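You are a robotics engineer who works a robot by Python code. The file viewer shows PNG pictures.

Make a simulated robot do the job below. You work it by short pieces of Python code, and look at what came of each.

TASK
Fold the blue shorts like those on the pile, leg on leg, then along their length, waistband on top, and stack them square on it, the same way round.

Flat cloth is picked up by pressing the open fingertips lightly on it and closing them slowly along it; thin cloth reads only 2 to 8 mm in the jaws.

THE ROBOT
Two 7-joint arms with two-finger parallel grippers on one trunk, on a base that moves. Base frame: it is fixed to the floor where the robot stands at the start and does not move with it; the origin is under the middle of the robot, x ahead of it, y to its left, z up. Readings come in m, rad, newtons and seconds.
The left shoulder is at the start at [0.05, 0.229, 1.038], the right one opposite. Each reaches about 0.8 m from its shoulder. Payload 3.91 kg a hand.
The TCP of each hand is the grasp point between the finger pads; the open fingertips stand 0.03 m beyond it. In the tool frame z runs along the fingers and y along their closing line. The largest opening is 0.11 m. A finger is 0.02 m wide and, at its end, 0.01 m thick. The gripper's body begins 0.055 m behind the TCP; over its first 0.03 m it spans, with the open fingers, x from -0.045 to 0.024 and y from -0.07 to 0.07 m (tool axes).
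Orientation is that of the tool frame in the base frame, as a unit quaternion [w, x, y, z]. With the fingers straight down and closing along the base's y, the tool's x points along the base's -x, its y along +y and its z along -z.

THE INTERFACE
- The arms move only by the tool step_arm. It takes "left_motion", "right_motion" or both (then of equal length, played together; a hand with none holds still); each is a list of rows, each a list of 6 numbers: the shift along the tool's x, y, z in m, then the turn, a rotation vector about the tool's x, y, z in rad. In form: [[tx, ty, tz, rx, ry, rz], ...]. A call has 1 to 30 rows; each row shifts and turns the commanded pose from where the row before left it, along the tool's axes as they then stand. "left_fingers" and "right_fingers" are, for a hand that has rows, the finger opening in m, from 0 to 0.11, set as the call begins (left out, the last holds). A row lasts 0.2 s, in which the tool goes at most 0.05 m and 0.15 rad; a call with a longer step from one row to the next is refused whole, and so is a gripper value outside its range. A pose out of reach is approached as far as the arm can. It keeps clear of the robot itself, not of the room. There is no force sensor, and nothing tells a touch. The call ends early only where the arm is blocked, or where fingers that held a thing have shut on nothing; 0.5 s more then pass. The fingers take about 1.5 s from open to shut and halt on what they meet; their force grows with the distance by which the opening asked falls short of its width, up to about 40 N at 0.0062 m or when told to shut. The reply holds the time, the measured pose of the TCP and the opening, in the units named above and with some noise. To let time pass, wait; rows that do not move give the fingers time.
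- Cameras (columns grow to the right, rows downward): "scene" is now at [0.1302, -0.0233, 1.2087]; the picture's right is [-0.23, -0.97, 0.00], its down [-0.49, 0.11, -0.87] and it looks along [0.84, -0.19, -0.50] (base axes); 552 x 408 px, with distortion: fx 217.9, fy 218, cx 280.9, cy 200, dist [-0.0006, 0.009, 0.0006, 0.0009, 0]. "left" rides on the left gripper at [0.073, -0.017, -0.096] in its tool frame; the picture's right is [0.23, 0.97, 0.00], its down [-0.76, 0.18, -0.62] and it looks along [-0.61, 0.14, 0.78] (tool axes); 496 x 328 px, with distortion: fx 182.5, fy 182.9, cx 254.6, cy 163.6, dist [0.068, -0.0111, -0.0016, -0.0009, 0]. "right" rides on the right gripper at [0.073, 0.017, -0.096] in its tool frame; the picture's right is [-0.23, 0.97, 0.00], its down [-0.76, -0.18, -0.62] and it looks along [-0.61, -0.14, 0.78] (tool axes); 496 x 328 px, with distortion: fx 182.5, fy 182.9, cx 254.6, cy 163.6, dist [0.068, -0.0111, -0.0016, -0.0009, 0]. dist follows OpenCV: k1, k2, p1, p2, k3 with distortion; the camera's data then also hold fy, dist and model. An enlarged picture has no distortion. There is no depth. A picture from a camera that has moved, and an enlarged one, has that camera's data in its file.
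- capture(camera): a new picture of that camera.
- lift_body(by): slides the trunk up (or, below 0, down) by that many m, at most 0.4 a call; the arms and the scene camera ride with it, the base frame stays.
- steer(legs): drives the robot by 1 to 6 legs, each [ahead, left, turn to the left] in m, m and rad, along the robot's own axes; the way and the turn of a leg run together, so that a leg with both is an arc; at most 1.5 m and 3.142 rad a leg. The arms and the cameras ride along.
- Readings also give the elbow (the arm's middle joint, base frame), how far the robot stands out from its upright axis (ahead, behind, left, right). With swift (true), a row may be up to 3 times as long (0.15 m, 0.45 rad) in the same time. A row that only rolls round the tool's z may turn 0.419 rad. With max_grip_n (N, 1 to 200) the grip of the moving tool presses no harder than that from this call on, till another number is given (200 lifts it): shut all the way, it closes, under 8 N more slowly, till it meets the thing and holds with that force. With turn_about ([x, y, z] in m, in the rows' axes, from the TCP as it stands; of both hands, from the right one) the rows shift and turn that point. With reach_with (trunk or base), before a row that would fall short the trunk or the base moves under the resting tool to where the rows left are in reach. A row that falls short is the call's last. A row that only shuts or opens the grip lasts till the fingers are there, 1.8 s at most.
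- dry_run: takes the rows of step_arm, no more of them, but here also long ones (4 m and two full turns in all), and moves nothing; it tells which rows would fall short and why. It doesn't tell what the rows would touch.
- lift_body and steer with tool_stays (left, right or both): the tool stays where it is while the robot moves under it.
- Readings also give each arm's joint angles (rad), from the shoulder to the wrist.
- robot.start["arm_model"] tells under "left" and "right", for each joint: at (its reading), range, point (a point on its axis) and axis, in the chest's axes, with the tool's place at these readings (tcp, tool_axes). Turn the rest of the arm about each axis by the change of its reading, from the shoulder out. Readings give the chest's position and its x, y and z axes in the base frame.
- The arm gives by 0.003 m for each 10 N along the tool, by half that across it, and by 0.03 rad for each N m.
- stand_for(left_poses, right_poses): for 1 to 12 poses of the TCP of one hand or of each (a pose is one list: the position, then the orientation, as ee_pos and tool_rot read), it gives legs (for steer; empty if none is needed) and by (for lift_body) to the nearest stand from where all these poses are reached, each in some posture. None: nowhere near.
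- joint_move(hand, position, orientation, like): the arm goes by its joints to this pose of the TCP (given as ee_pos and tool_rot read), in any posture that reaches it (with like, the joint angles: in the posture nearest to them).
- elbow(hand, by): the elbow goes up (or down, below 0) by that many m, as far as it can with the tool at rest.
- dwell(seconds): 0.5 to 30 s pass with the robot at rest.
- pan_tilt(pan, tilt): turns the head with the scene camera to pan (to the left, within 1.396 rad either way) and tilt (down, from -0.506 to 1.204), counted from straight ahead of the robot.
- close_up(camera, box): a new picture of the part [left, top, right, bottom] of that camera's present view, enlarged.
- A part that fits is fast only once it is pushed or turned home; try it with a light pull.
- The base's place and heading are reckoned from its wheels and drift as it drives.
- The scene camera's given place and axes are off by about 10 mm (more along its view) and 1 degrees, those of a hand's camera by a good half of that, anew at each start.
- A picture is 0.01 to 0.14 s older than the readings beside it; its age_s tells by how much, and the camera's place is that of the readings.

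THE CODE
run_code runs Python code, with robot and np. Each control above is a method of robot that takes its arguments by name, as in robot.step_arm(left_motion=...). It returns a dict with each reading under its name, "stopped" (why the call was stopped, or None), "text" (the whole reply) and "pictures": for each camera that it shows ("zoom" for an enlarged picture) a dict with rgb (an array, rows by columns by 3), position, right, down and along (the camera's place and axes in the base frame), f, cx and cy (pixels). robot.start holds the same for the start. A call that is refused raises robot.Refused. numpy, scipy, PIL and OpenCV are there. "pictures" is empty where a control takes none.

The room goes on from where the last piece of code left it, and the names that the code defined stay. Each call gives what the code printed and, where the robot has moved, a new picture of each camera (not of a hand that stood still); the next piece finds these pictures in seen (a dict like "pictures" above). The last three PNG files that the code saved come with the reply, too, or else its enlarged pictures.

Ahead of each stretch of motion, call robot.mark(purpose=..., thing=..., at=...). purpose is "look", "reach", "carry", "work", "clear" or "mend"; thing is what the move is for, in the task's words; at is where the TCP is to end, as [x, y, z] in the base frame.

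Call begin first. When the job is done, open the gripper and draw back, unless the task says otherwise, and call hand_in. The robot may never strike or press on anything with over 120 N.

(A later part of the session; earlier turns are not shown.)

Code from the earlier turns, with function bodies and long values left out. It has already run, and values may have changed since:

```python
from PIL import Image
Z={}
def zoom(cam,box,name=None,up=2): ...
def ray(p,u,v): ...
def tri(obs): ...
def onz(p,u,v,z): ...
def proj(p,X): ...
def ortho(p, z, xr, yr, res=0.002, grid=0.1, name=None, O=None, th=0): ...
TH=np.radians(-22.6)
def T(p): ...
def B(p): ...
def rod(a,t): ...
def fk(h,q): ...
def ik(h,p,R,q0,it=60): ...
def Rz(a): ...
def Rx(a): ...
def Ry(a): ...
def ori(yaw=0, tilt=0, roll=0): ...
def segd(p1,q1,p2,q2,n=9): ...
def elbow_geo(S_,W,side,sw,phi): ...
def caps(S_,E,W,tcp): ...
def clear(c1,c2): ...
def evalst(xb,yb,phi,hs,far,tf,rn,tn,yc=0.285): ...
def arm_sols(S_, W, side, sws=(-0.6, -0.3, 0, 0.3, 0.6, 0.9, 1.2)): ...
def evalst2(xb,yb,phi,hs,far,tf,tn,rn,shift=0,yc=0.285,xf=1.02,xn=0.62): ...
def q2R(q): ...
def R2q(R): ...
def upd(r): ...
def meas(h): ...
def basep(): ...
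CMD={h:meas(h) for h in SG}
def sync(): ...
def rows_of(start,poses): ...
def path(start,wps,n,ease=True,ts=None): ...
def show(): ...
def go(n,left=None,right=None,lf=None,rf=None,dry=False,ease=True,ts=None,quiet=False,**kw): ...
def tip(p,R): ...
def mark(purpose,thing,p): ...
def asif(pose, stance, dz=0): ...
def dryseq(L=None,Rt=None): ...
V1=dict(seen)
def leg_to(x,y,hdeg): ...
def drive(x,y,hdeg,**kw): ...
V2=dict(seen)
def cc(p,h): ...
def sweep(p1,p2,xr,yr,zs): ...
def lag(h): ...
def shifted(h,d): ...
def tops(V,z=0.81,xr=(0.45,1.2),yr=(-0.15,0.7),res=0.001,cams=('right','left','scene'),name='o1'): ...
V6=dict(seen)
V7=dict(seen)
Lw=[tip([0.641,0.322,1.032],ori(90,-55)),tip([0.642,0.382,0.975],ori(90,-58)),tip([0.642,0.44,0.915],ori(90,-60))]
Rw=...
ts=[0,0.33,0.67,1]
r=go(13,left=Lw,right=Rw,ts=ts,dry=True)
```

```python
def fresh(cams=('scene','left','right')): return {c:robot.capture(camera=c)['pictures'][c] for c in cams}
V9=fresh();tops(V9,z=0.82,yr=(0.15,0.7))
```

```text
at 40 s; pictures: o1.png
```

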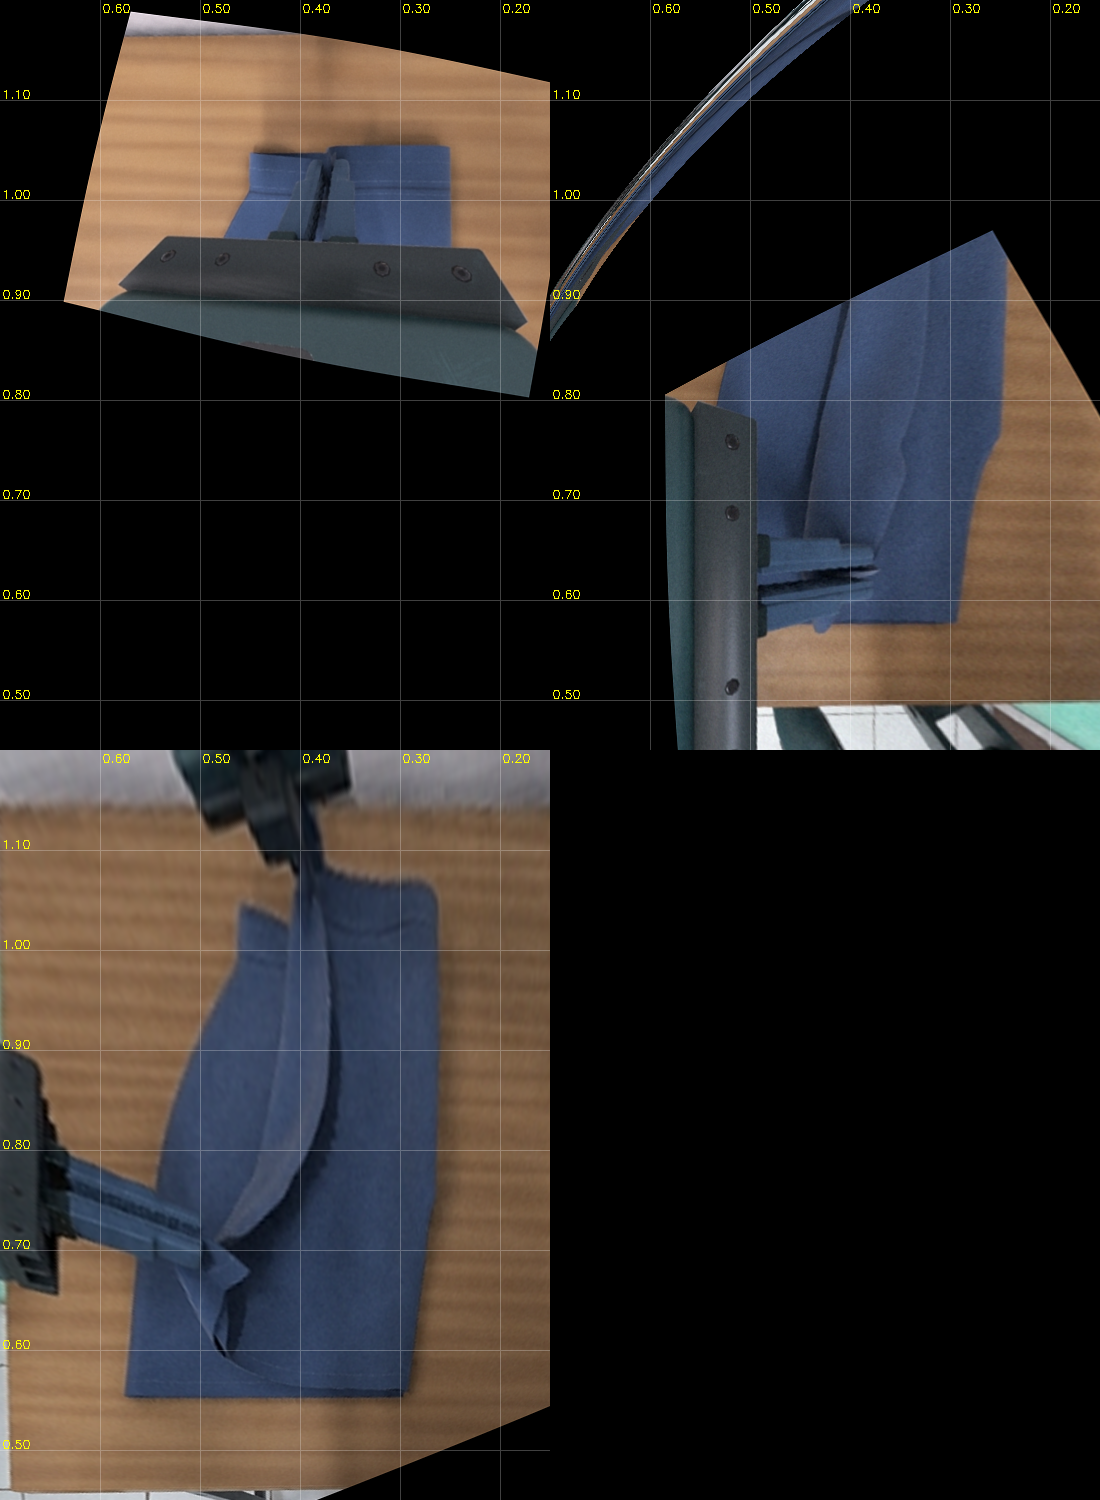

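```python
Lw=[tip([0.634,0.482,0.875],ori(90,-62)),tip([0.626,0.508,0.845],ori(90,-64))]
Rw=[tip([1.026,0.386,0.848],ori(180,-37,-11)),tip([1.026,0.396,0.838],ori(180,-38,-14))]
ts=[0,0.55,1]
mark('work','fold the blue shorts leg on leg',Rw[-1][0])
go(7,left=Lw,right=Rw,ts=ts)
a=zoom('scene',[160,140,400,360],'s9')
V9=fresh();tops(V9,z=0.82,yr=(0.15,0.7),cams=('right','scene'))
```

```text
left p [0.6265 0.5346 0.8577] err [ 0.0005 -0.0004 -0.0005] rot err 0.005 w 0.0074 q [1.388, 0.698, -1.597, 1.452, -0.553, 1.283, -1.609] elb [0.334 0.757 0.991]
right p [1.0065 0.4028 0.8618] err [-0.001   0.0011  0.0009] rot err 0.006 w 0.0067 q [1.742, 0.176, -2.169, 0.81, -1.768, 1.211, 1.185] elb [0.726 0.198 1.079]
base [0.284 0.248 0.52 ] chest z 1.0372 t 41.6 stopped None [0.73, 0.3, 0.48, 0.34]
at 42 s; pictures: scene, right, left, s9.png, o1.png
```

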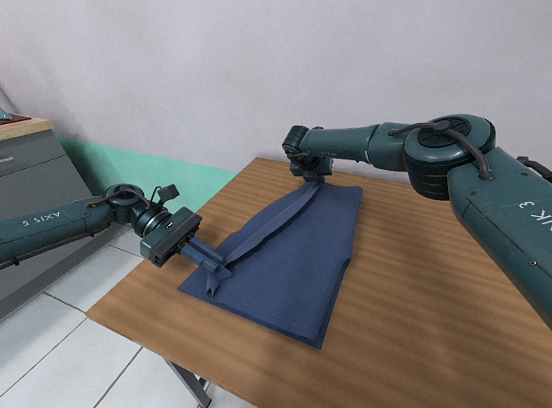

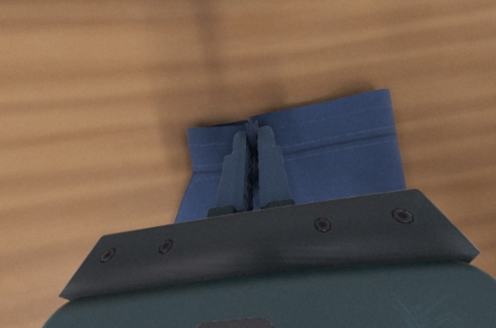

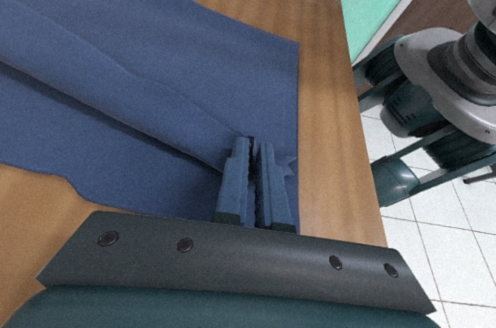

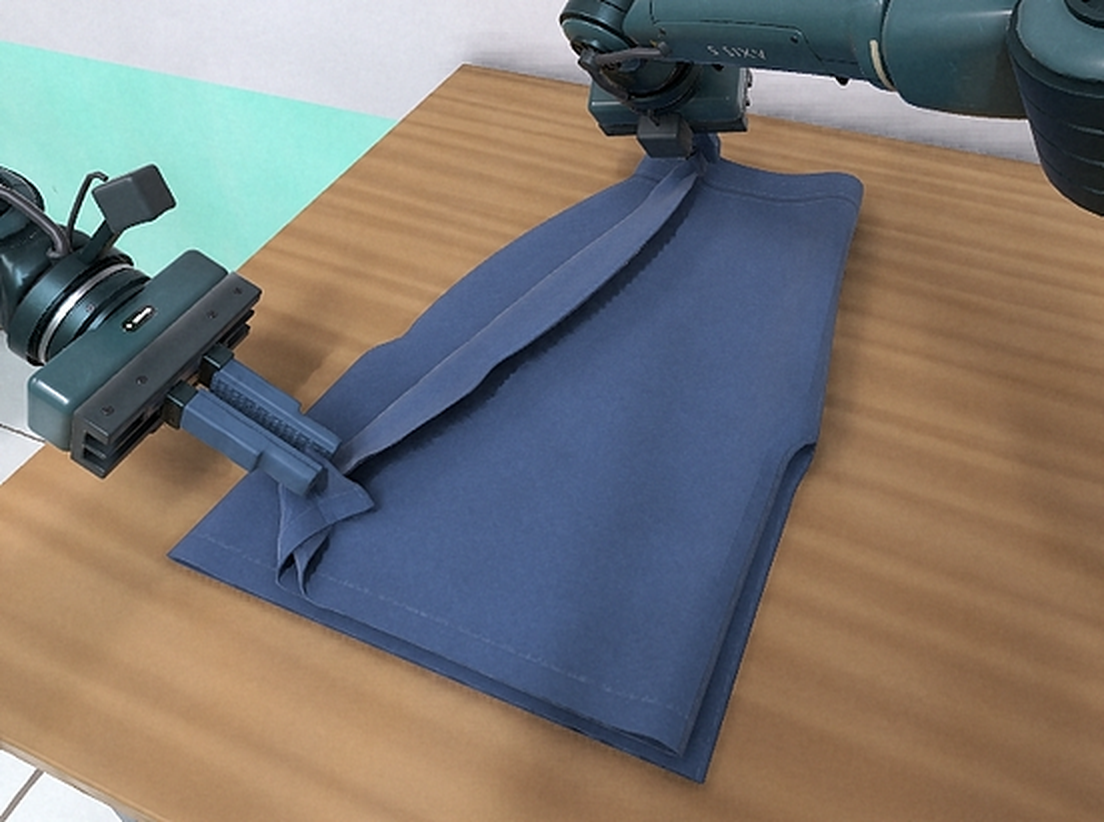

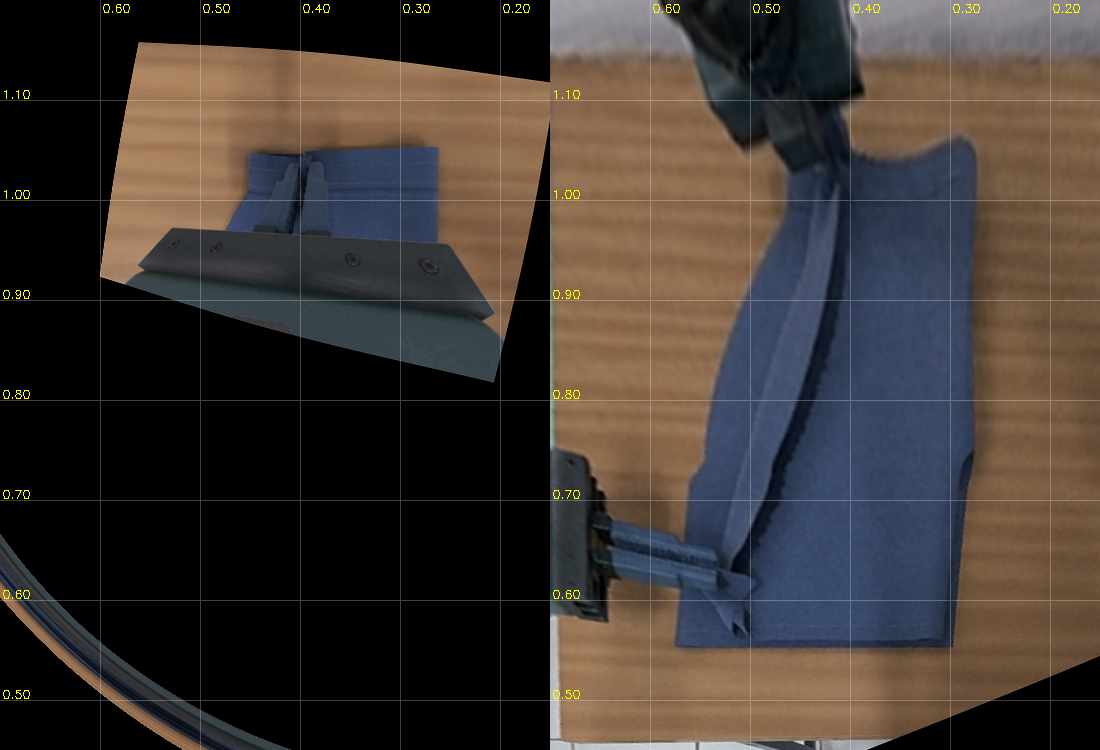

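```python
Lw=[shifted('left',[-0.002,0.012,0.003]),shifted('left',[-0.002,0.07,0.02]),(CMD['left'][0]+[0.02,0.11,0.09],ori(100,-55))]
Rw=[shifted('right',[-0.002,0.012,0.004]),shifted('right',[-0.012,0.035,0.025]),(CMD['right'][0]+[-0.045,0.035,0.10],ori(180,-40,-4))]
ts=[0,0.3,0.65,1]
r=go(11,left=Lw,right=Rw,ts=ts,dry=True)
if 'every row' in r['text']:
    mark('clear','blue shorts',Rw[-1][0])
    go(11,left=Lw,right=Rw,ts=ts,lf=0.06,rf=0.06)
    a=zoom('scene',[160,140,400,360],'s9')
    V10=fresh();tops(V10,z=0.815,yr=(0.15,0.7),cams=('right','scene'))
```

```text
left max step 0.023 0.07
right max step 0.022 0.053
every row is in reach
left p [0.6459 0.6448 0.9481] err [-0.0001 -0.0001 -0.0001] rot err 0.004 w 0.0601 q [1.611, 0.759, -1.576, 1.241, -0.599, 1.48, -1.47] elb [0.319 0.765 1.047]
right p [0.9626 0.4368 0.9617] err [0.     0.     0.0008] rot err 0.004 w 0.0598 q [1.948, 0.23, -2.079, 1.049, -1.747, 1.279, 1.347] elb [0.718 0.175 1.141]
base [0.284 0.248 0.52 ] chest z 1.0376 t 44.5 stopped None [0.72, 0.3, 0.49, 0.36]
at 45 s; pictures: scene, right, left, s9.png, o1.png
```

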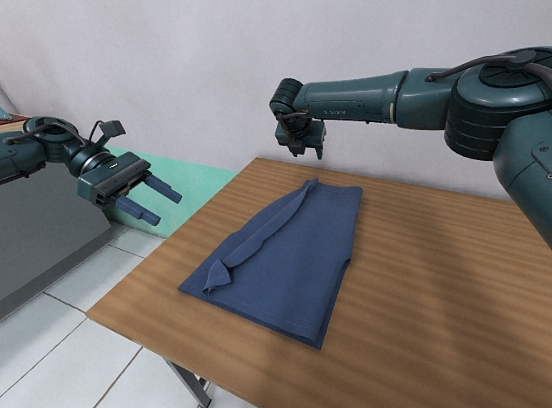

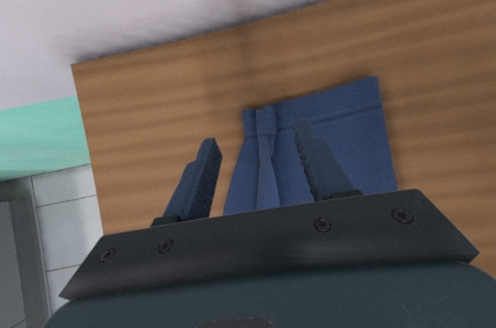

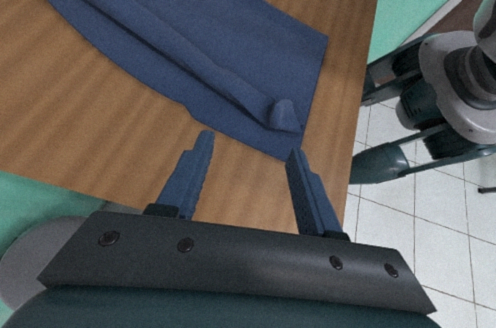

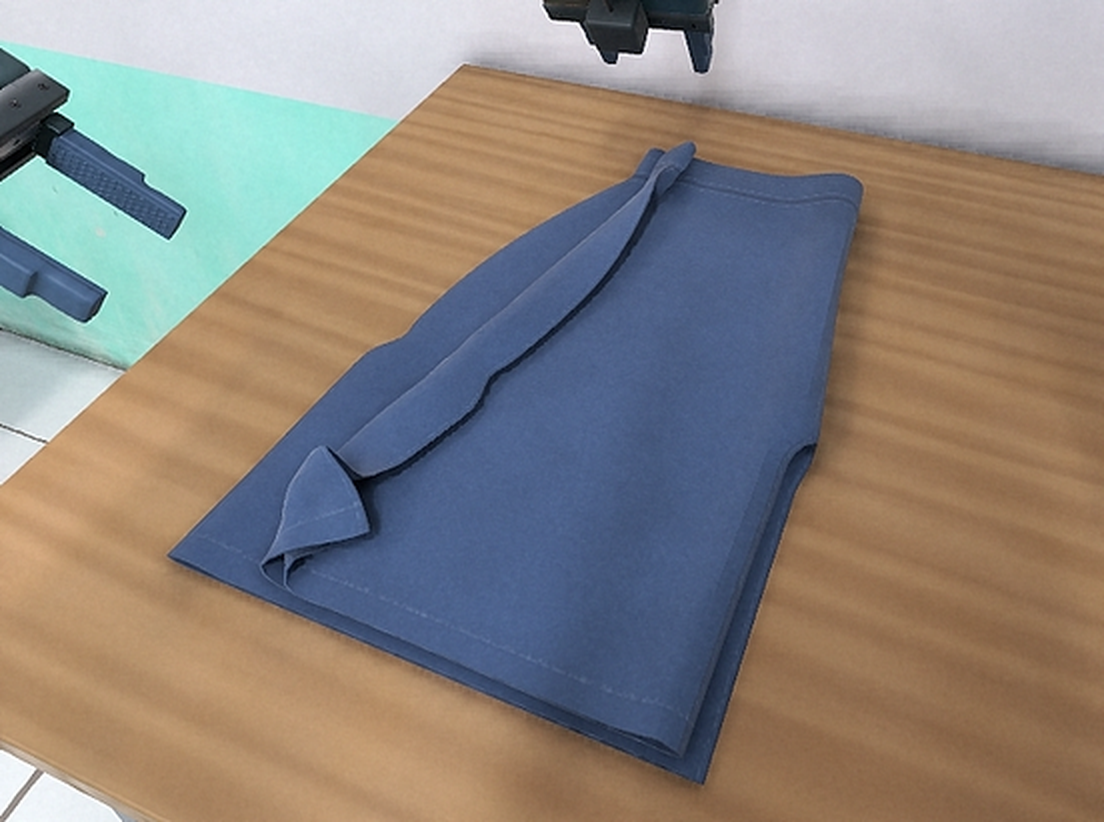

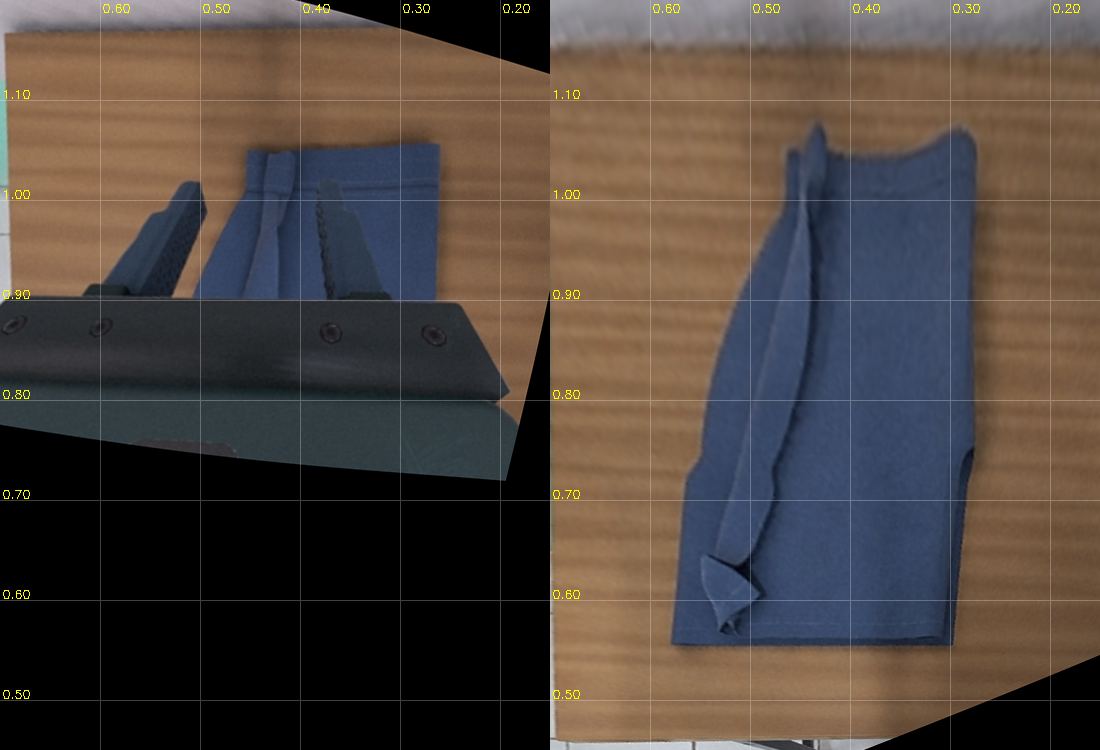

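```python
a=zoom('scene',[185,235,275,305],'m1');b=zoom('left',[150,40,330,170],'m2');c=zoom('right',[215,90,325,220],'m3')
Z['m4']=zoom('scene',[275,165,345,225])
```

```text
at 45 s; pictures: m1.png, m2.png, m3.png
```

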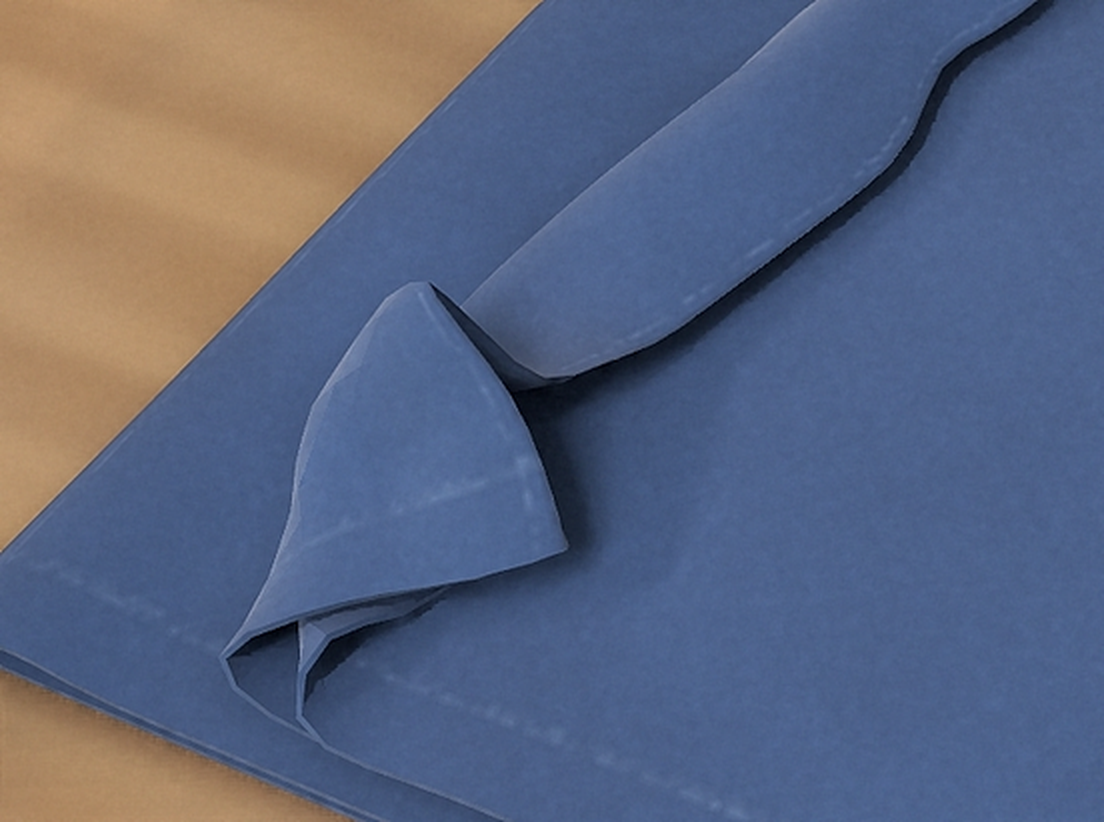

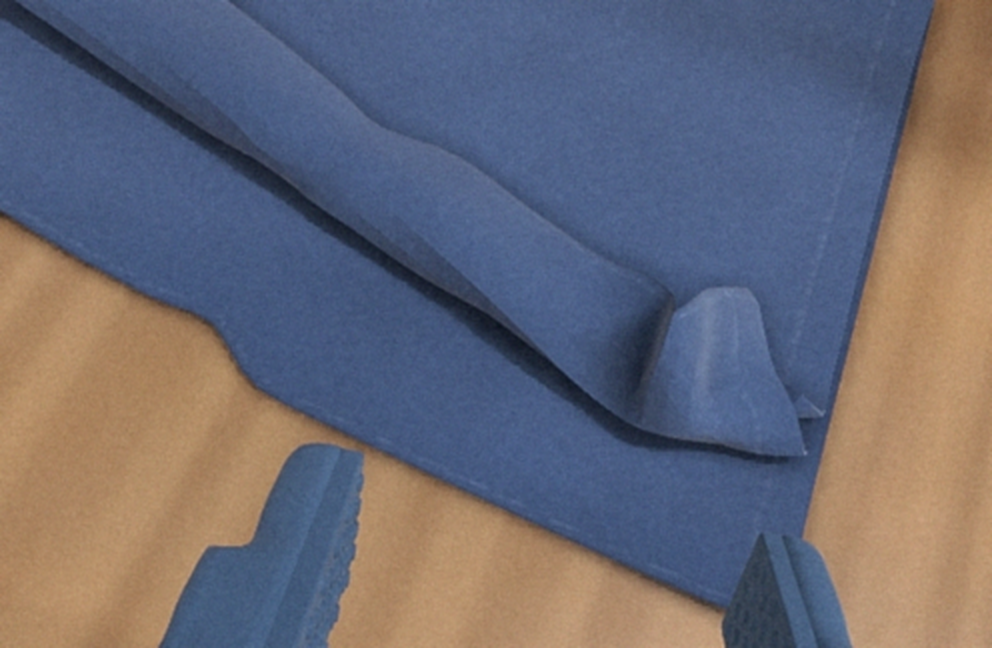

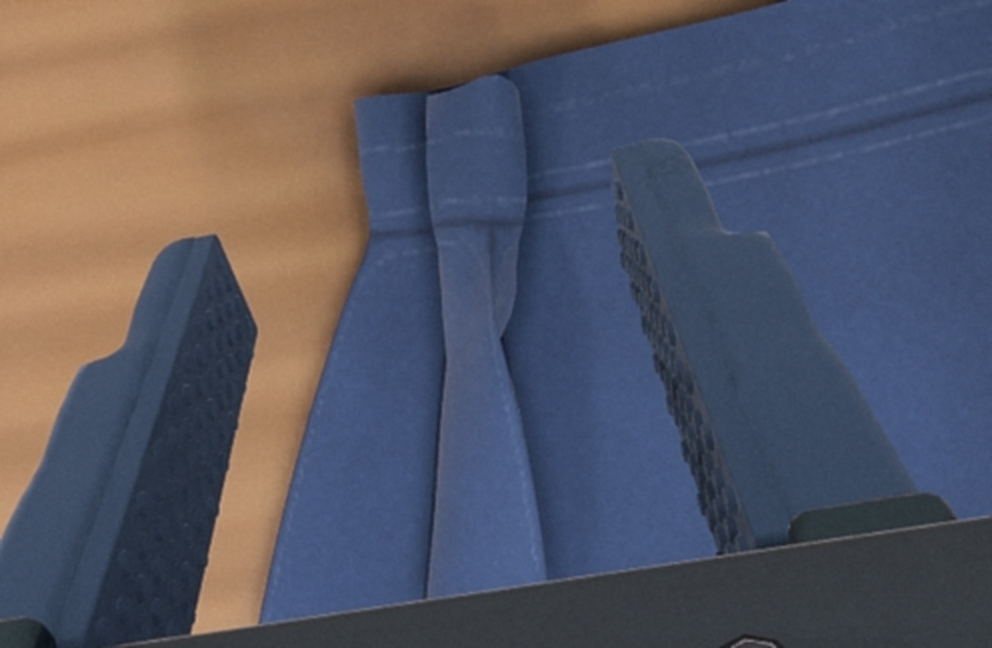

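```python
M1,M2,M3=Z['m1'],cc(Z['m2'],'left'),cc(Z['m3'],'right')
for n,a,b in (('apex',(425,283),(700,288)),('corner',(568,547),(752,292)),('kink',(940,68),(375,125)),('hemfold',(222,657),(805,456)),('valley',(560,378),(668,292))):
    x,e=tri([(M1,a[0]/2,a[1]/2),(M2,b[0]/2,b[1]/2)]);print(n,T(x).round(3),e)
ims=[]
for V,bp in((V1,(0.001,-0.003,0.392)),(V2,(0.284,0.052,0.527)),(V6,(0.284,0.248,0.52)),(V10,(0.284,0.248,0.52))):
    ims.append(np.vstack([ortho(cc(V['left'],'left'),z,(-0.15,0.3),(-0.3,0.3),0.0015,th=bp[2]+TH,O=B(bp[:2])) for z in(0.77,0.83)]))
Image.fromarray(np.hstack(ims)).save('o1.png')
```

```text
apex [0.625 0.513 0.859] [0.0079, 0.0079]
corner [0.607 0.481 0.826] [0.0064, 0.0064]
kink [0.731 0.473 0.823] [0.0067, 0.0067]
hemfold [0.574 0.524 0.819] [0.0078, 0.0078]
valley [0.632 0.497 0.832] [0.0066, 0.0066]
at 45 s; pictures: o1.png
```

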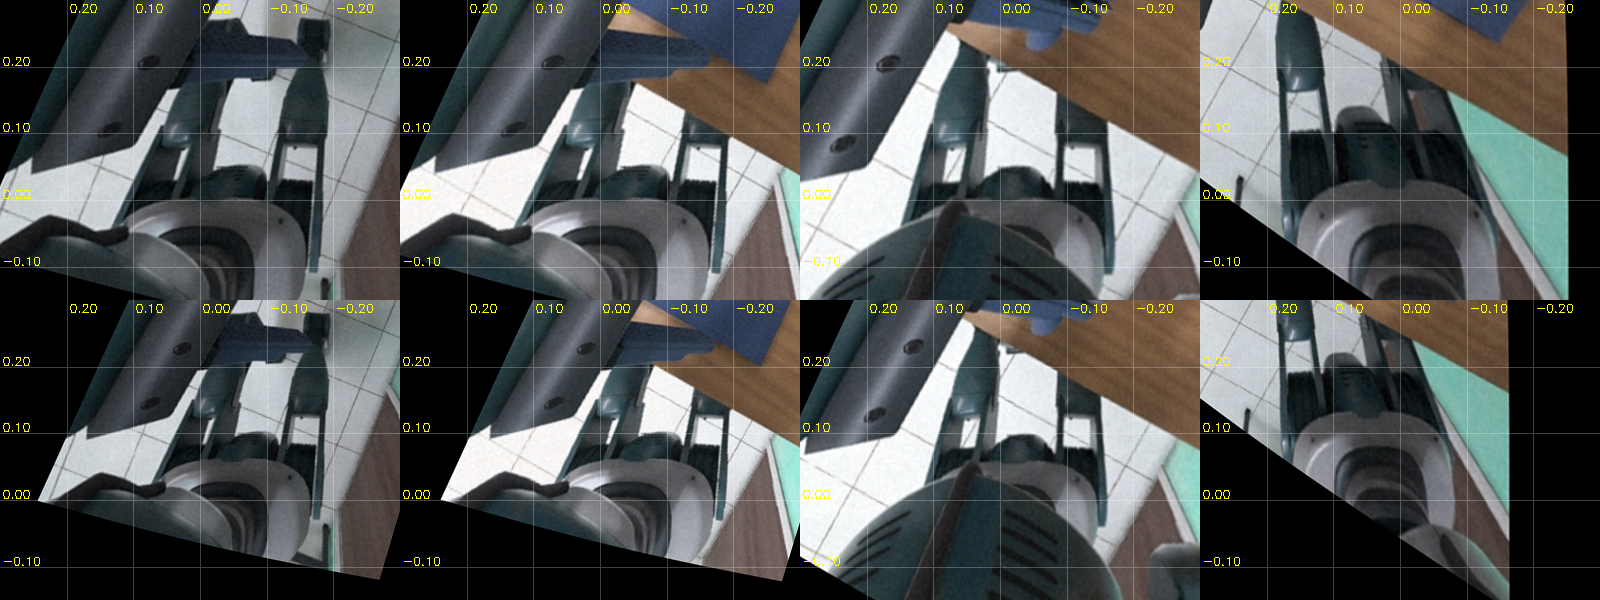

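```python
ORp=ori(180,-10,15)
Lw=[tip([0.657,0.52,0.915],ori(92,-42)),tip([0.657,0.445,0.87],ori(90,-31)),tip([0.657,0.437,0.819],ori(90,-30))]
Rw=[tip([0.84,0.35,0.92],ori(180,-25,8)),tip([0.715,0.322,0.87],ORp),tip([0.705,0.322,0.817],ORp)]
ts=[0,0.4,0.75,1]
r=go(14,left=Lw,right=Rw,ts=ts,dry=True)
if 'every row' in r['text']:
    mark('mend','rolled edge of the blue shorts',Lw[-1][0])
    go(14,left=Lw,right=Rw,ts=ts,lf=0.09,rf=0.015)
    a=zoom('scene',[160,140,400,360],'s9');b=zoom('left',[100,60,400,240],'l9')
```

```text
left max step 0.027 0.056
right max step 0.04 0.073
every row is in reach
left p [0.6573 0.4523 0.8443] err [ 0.0003  0.0003 -0.0007] rot err 0.006 w 0.0902 q [1.677, 0.41, -1.805, 1.607, -1.007, 1.089, -1.08] elb [0.411 0.711 1.065]
right p [0.7    0.3151 0.846 ] err [0.0002 0.0007 0.0005] rot err 0.007 w 0.0151 q [1.984, 0.855, -2.073, 2.269, -1.749, 1.073, 1.993] elb [ 0.728 -0.014  1.116]
base [0.284 0.248 0.52 ] chest z 1.0379 t 47.7 stopped None [0.53, 0.3, 0.4, 0.52]
at 48 s; pictures: scene, right, left, s9.png, l9.png
```

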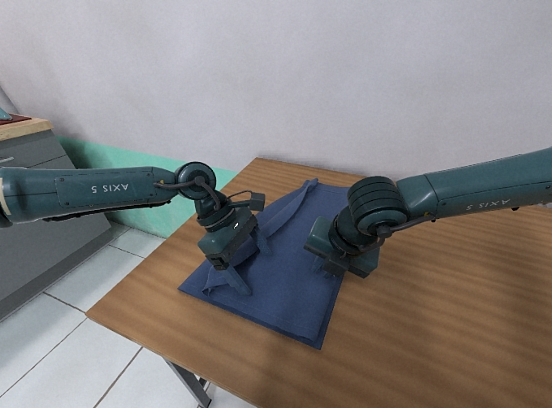

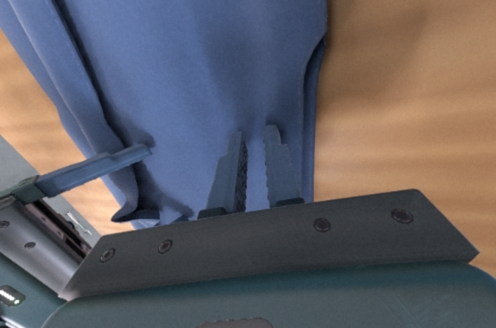

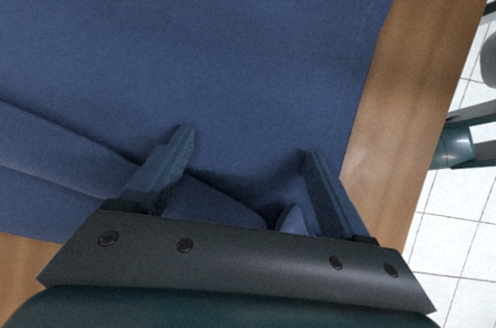

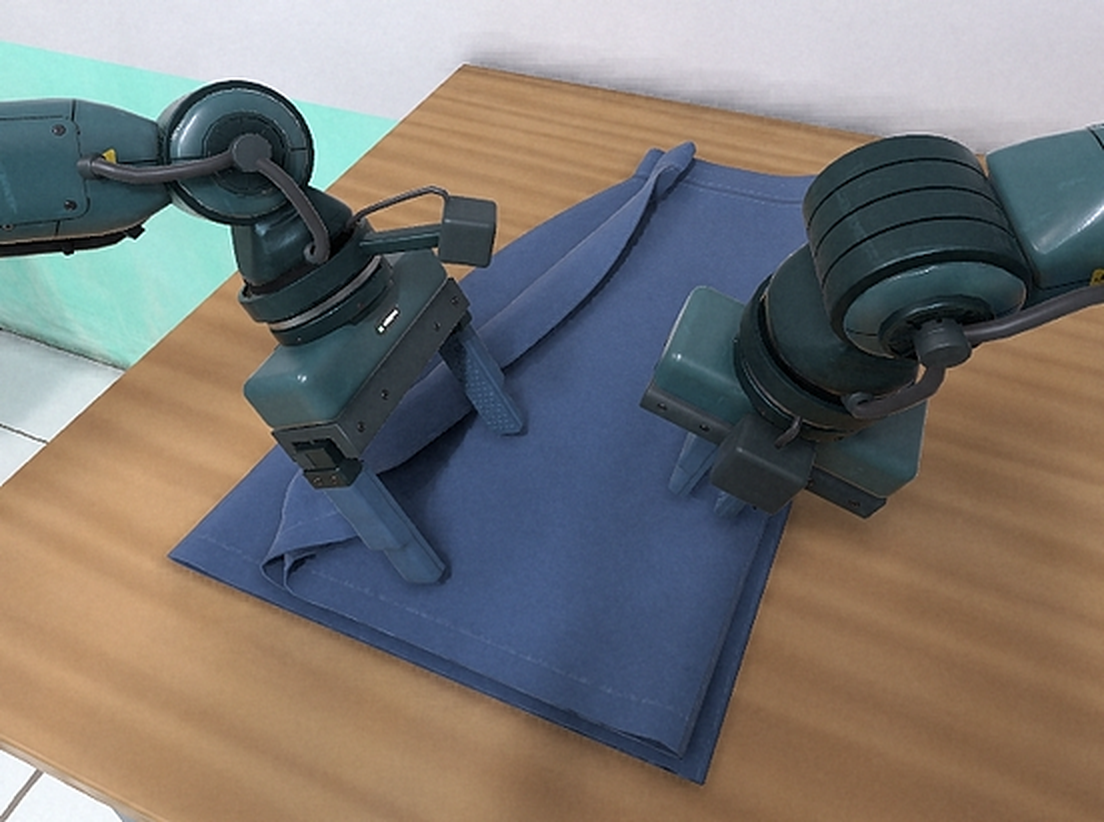

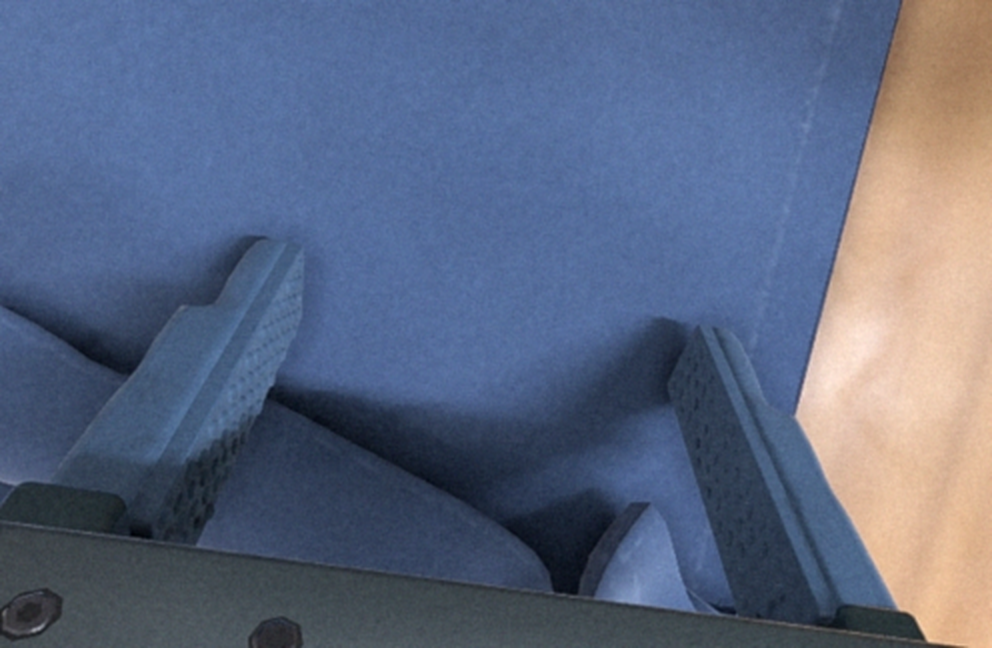

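```python
mark('mend','rolled edge of the blue shorts',[0.655,0.61,0.85])
go(2,left=[tip([0.665,0.45,0.8185],ori(90,-27))],right=[shifted('right',[0,0,-0.006])],quiet=True);print(lag('right'),lag('left'))
Lw=[tip([0.665,0.485,0.817],ori(90,-18)),tip([0.662,0.54,0.8145],ori(90,-8)),tip([0.655,0.60,0.814],ori(90,-5)),tip([0.655,0.635,0.85],ori(90,-10))]
ts=[0,0.22,0.52,0.8,1]
r=go(16,left=Lw,ts=ts,dry=True)
if 'every row' in r['text']:
    go(16,left=Lw,ts=ts)
    a=zoom('scene',[160,140,400,360],'s9');b=zoom('right',[0,0,340,240],'r9')
```

```text
0.0018624627230742208 0.0001698042743489836
left max step 0.016 0.045
every row is in reach
left p [0.6543 0.6401 0.8792] err [-0.0007 -0.0001 -0.0003] rot err 0.007 w 0.0902 q [1.857, 0.572, -1.922, 1.438, -1.131, 1.368, -1.328] elb [0.363 0.737 1.107]
right p [0.6991 0.3155 0.8413] err [-0.0007  0.0012  0.0018] rot err 0.007 w 0.0151 q [1.972, 0.853, -2.077, 2.269, -1.765, 1.07, 2.0] elb [ 0.729 -0.013  1.113]
base [0.284 0.248 0.52 ] chest z 1.0371 t 52.3 stopped None [0.58, 0.3, 0.45, 0.52]
at 52 s; pictures: scene, right, left, s9.png, r9.png
```

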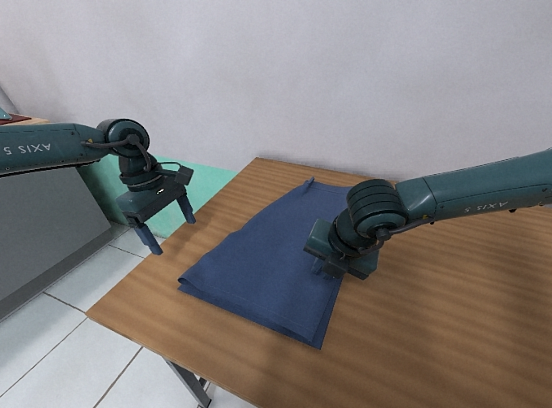

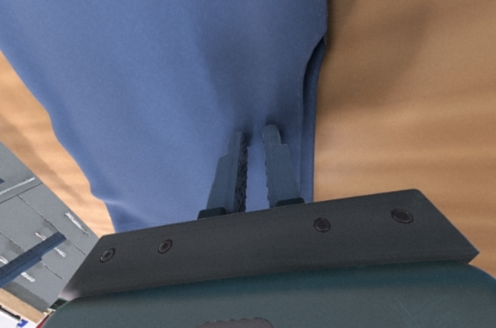

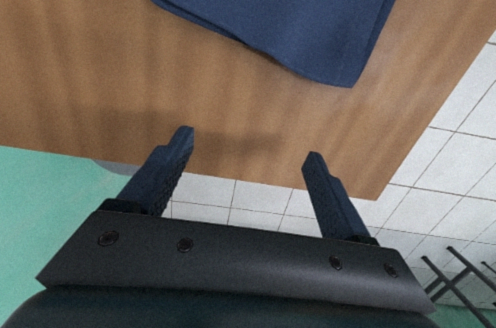

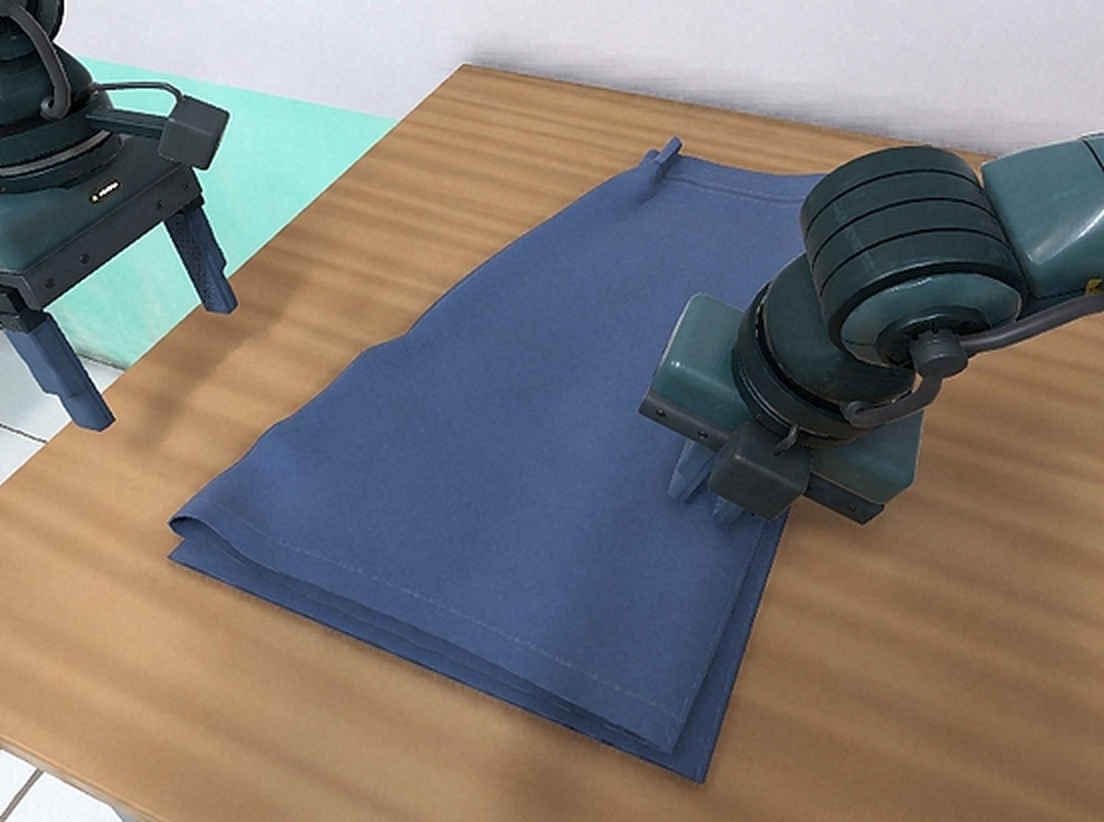

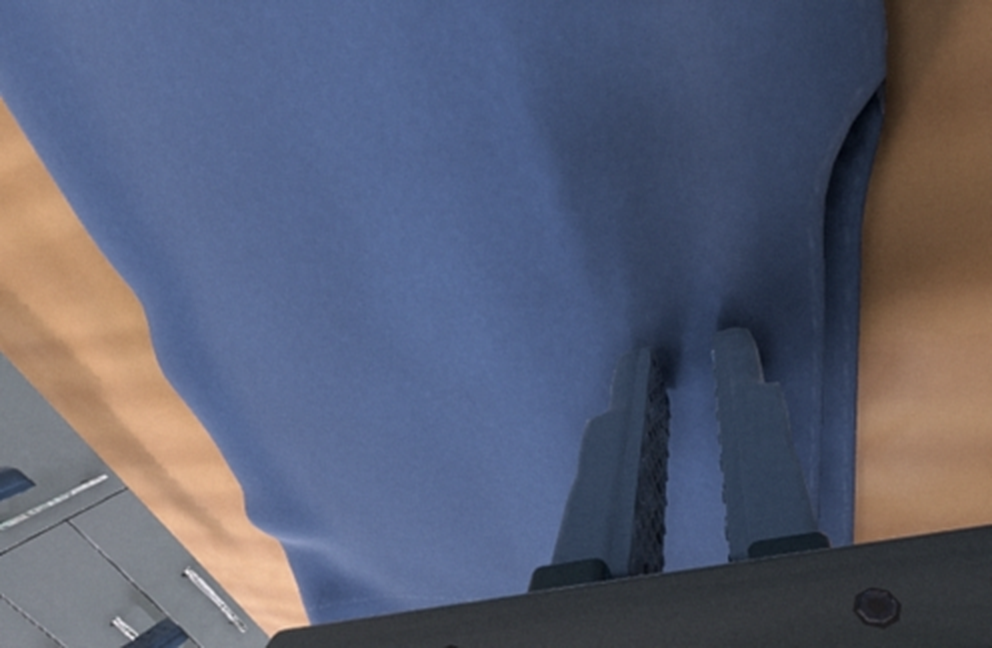

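```python
V11=dict(seen)
OLp=ori(90,-20)
mark('work','slide the blue shorts to the table edge',[0.69,0.53,0.84])
go(7,left=[tip([0.68,0.55,0.855],ori(90,-17)),tip([0.69,0.525,0.83],OLp),tip([0.69,0.525,0.8105],OLp)],ts=[0,0.5,0.75,1],quiet=True);print(lag('left'),lag('right'))
def tipof(h): p,R=CMD[h];return p+0.03*R[:,2]
tr=tipof('right');tl=tipof('left');print(tr,tl)
pR=[tip(tr+[-0.03,0,-0.001],ori(180,-10,10)),tip(tr+[-0.13,0,-0.003],ori(180,-10,-3))]
pL=[tip(tl+[-0.03,0,0],OLp),tip(tl+[-0.13,0,0],OLp)]
r=go(16,left=pL,right=pR,dry=True,ts=[0,0.23,1])
if 'every row' in r['text'] and lag('left')>0.0008:
    go(4,left=pL[:1],right=pR[:1])
    V12=fresh()
    Image.fromarray(np.hstack([ortho(V['scene'],0.812,(0.42,1.15),(0.2,0.68),0.001,th=TH) for V in(V11,V12)])).save('o1.png')
```

```text
0.0025092213764227322 0.0018624627230742208
[0.705 0.322 0.811] [0.69   0.525  0.8105]
left max step 0.01 0.0
right max step 0.01 0.024
every row is in reach
left p [0.6614 0.5347 0.8409] err [ 0.0014 -0.0005  0.0022] rot err 0.007 w 0.0902 q [1.763, 0.473, -1.901, 1.541, -1.058, 1.18, -1.178] elb [0.394 0.722 1.085]
right p [0.6702 0.3172 0.8403] err [0.0004 0.0003 0.0012] rot err 0.005 w 0.0151 q [1.993, 0.744, -2.073, 2.306, -1.73, 1.138, 2.107] elb [0.733 0.018 1.127]
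base [0.284 0.248 0.52 ] chest z 1.037 t 55.1 stopped None [0.55, 0.3, 0.42, 0.5]
at 55 s; pictures: scene, right, left, o1.png
```

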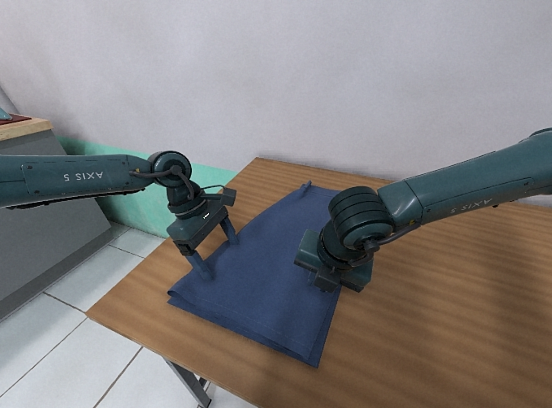

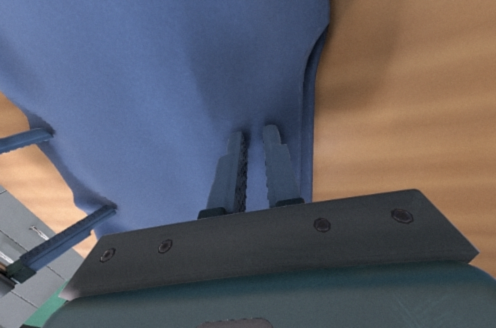

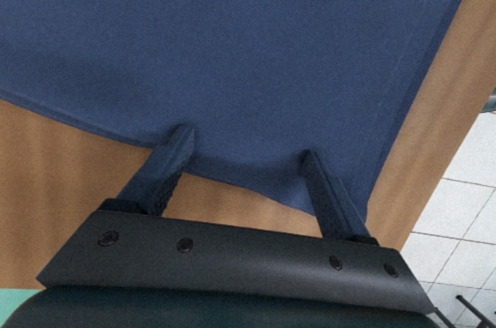

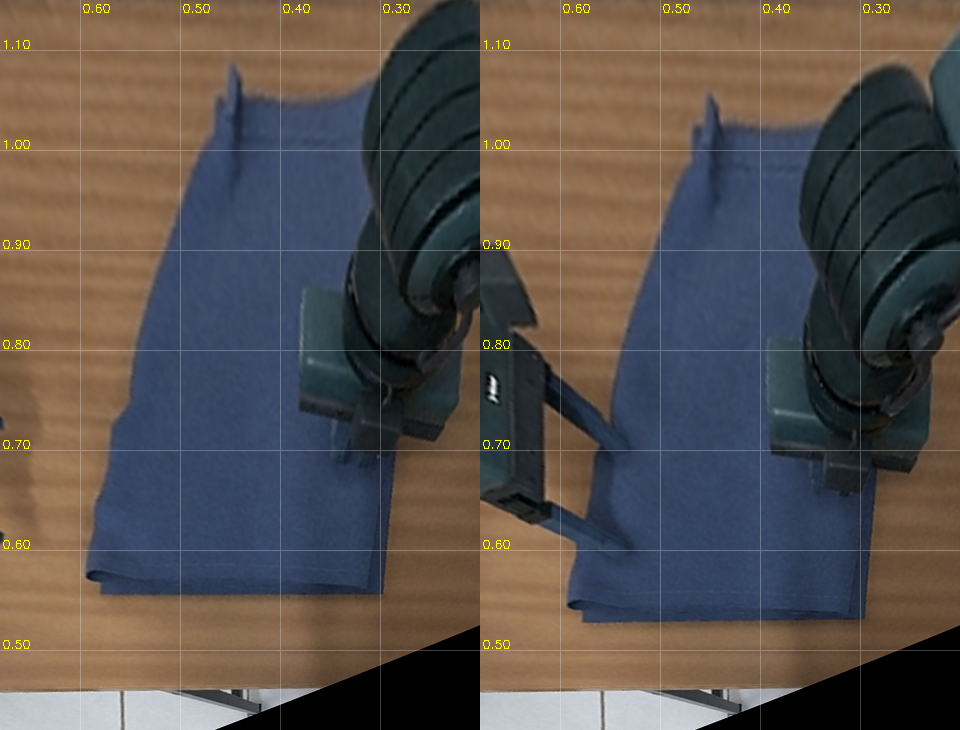

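```python
pR=[tip(tr+[-0.135,0,-0.004],ori(180,-10,-3))];pL=[tip(tl+[-0.135,0,0],OLp)]
mark('work','slide the blue shorts to the table edge',pL[0][0])
r=go(12,left=pL,right=pR,dry=True)
if 'every row' in r['text']:
    go(12,left=pL,right=pR)
    V13=fresh()
    Image.fromarray(np.hstack([ortho(V['scene'],0.812,(0.38,1.15),(0.2,0.68),0.001,th=TH) for V in(V12,V13)])).save('o1.png')
    a=zoom('scene',[255,175,345,245],'m1');a=zoom('scene',[100,260,340,408],'m2')
```

```text
left max step 0.011 0.0
right max step 0.011 0.024
every row is in reach
left p [0.5566 0.5346 0.8401] err [ 0.0016 -0.0006  0.0014] rot err 0.006 w 0.0902 q [1.848, 0.752, -1.969, 1.991, -1.162, 1.098, -1.021] elb [0.314 0.762 1.096]
right p [0.5645 0.3246 0.838 ] err [-0.0003  0.001   0.0015] rot err 0.007 w 0.0151 q [1.977, 0.346, -1.958, 2.353, -1.534, 1.302, 2.457] elb [0.725 0.14  1.149]
base [0.284 0.248 0.52 ] chest z 1.0377 t 57.9 stopped None [0.46, 0.3, 0.5, 0.39]
at 58 s; pictures: scene, right, left, o1.png, m1.png, m2.png
```

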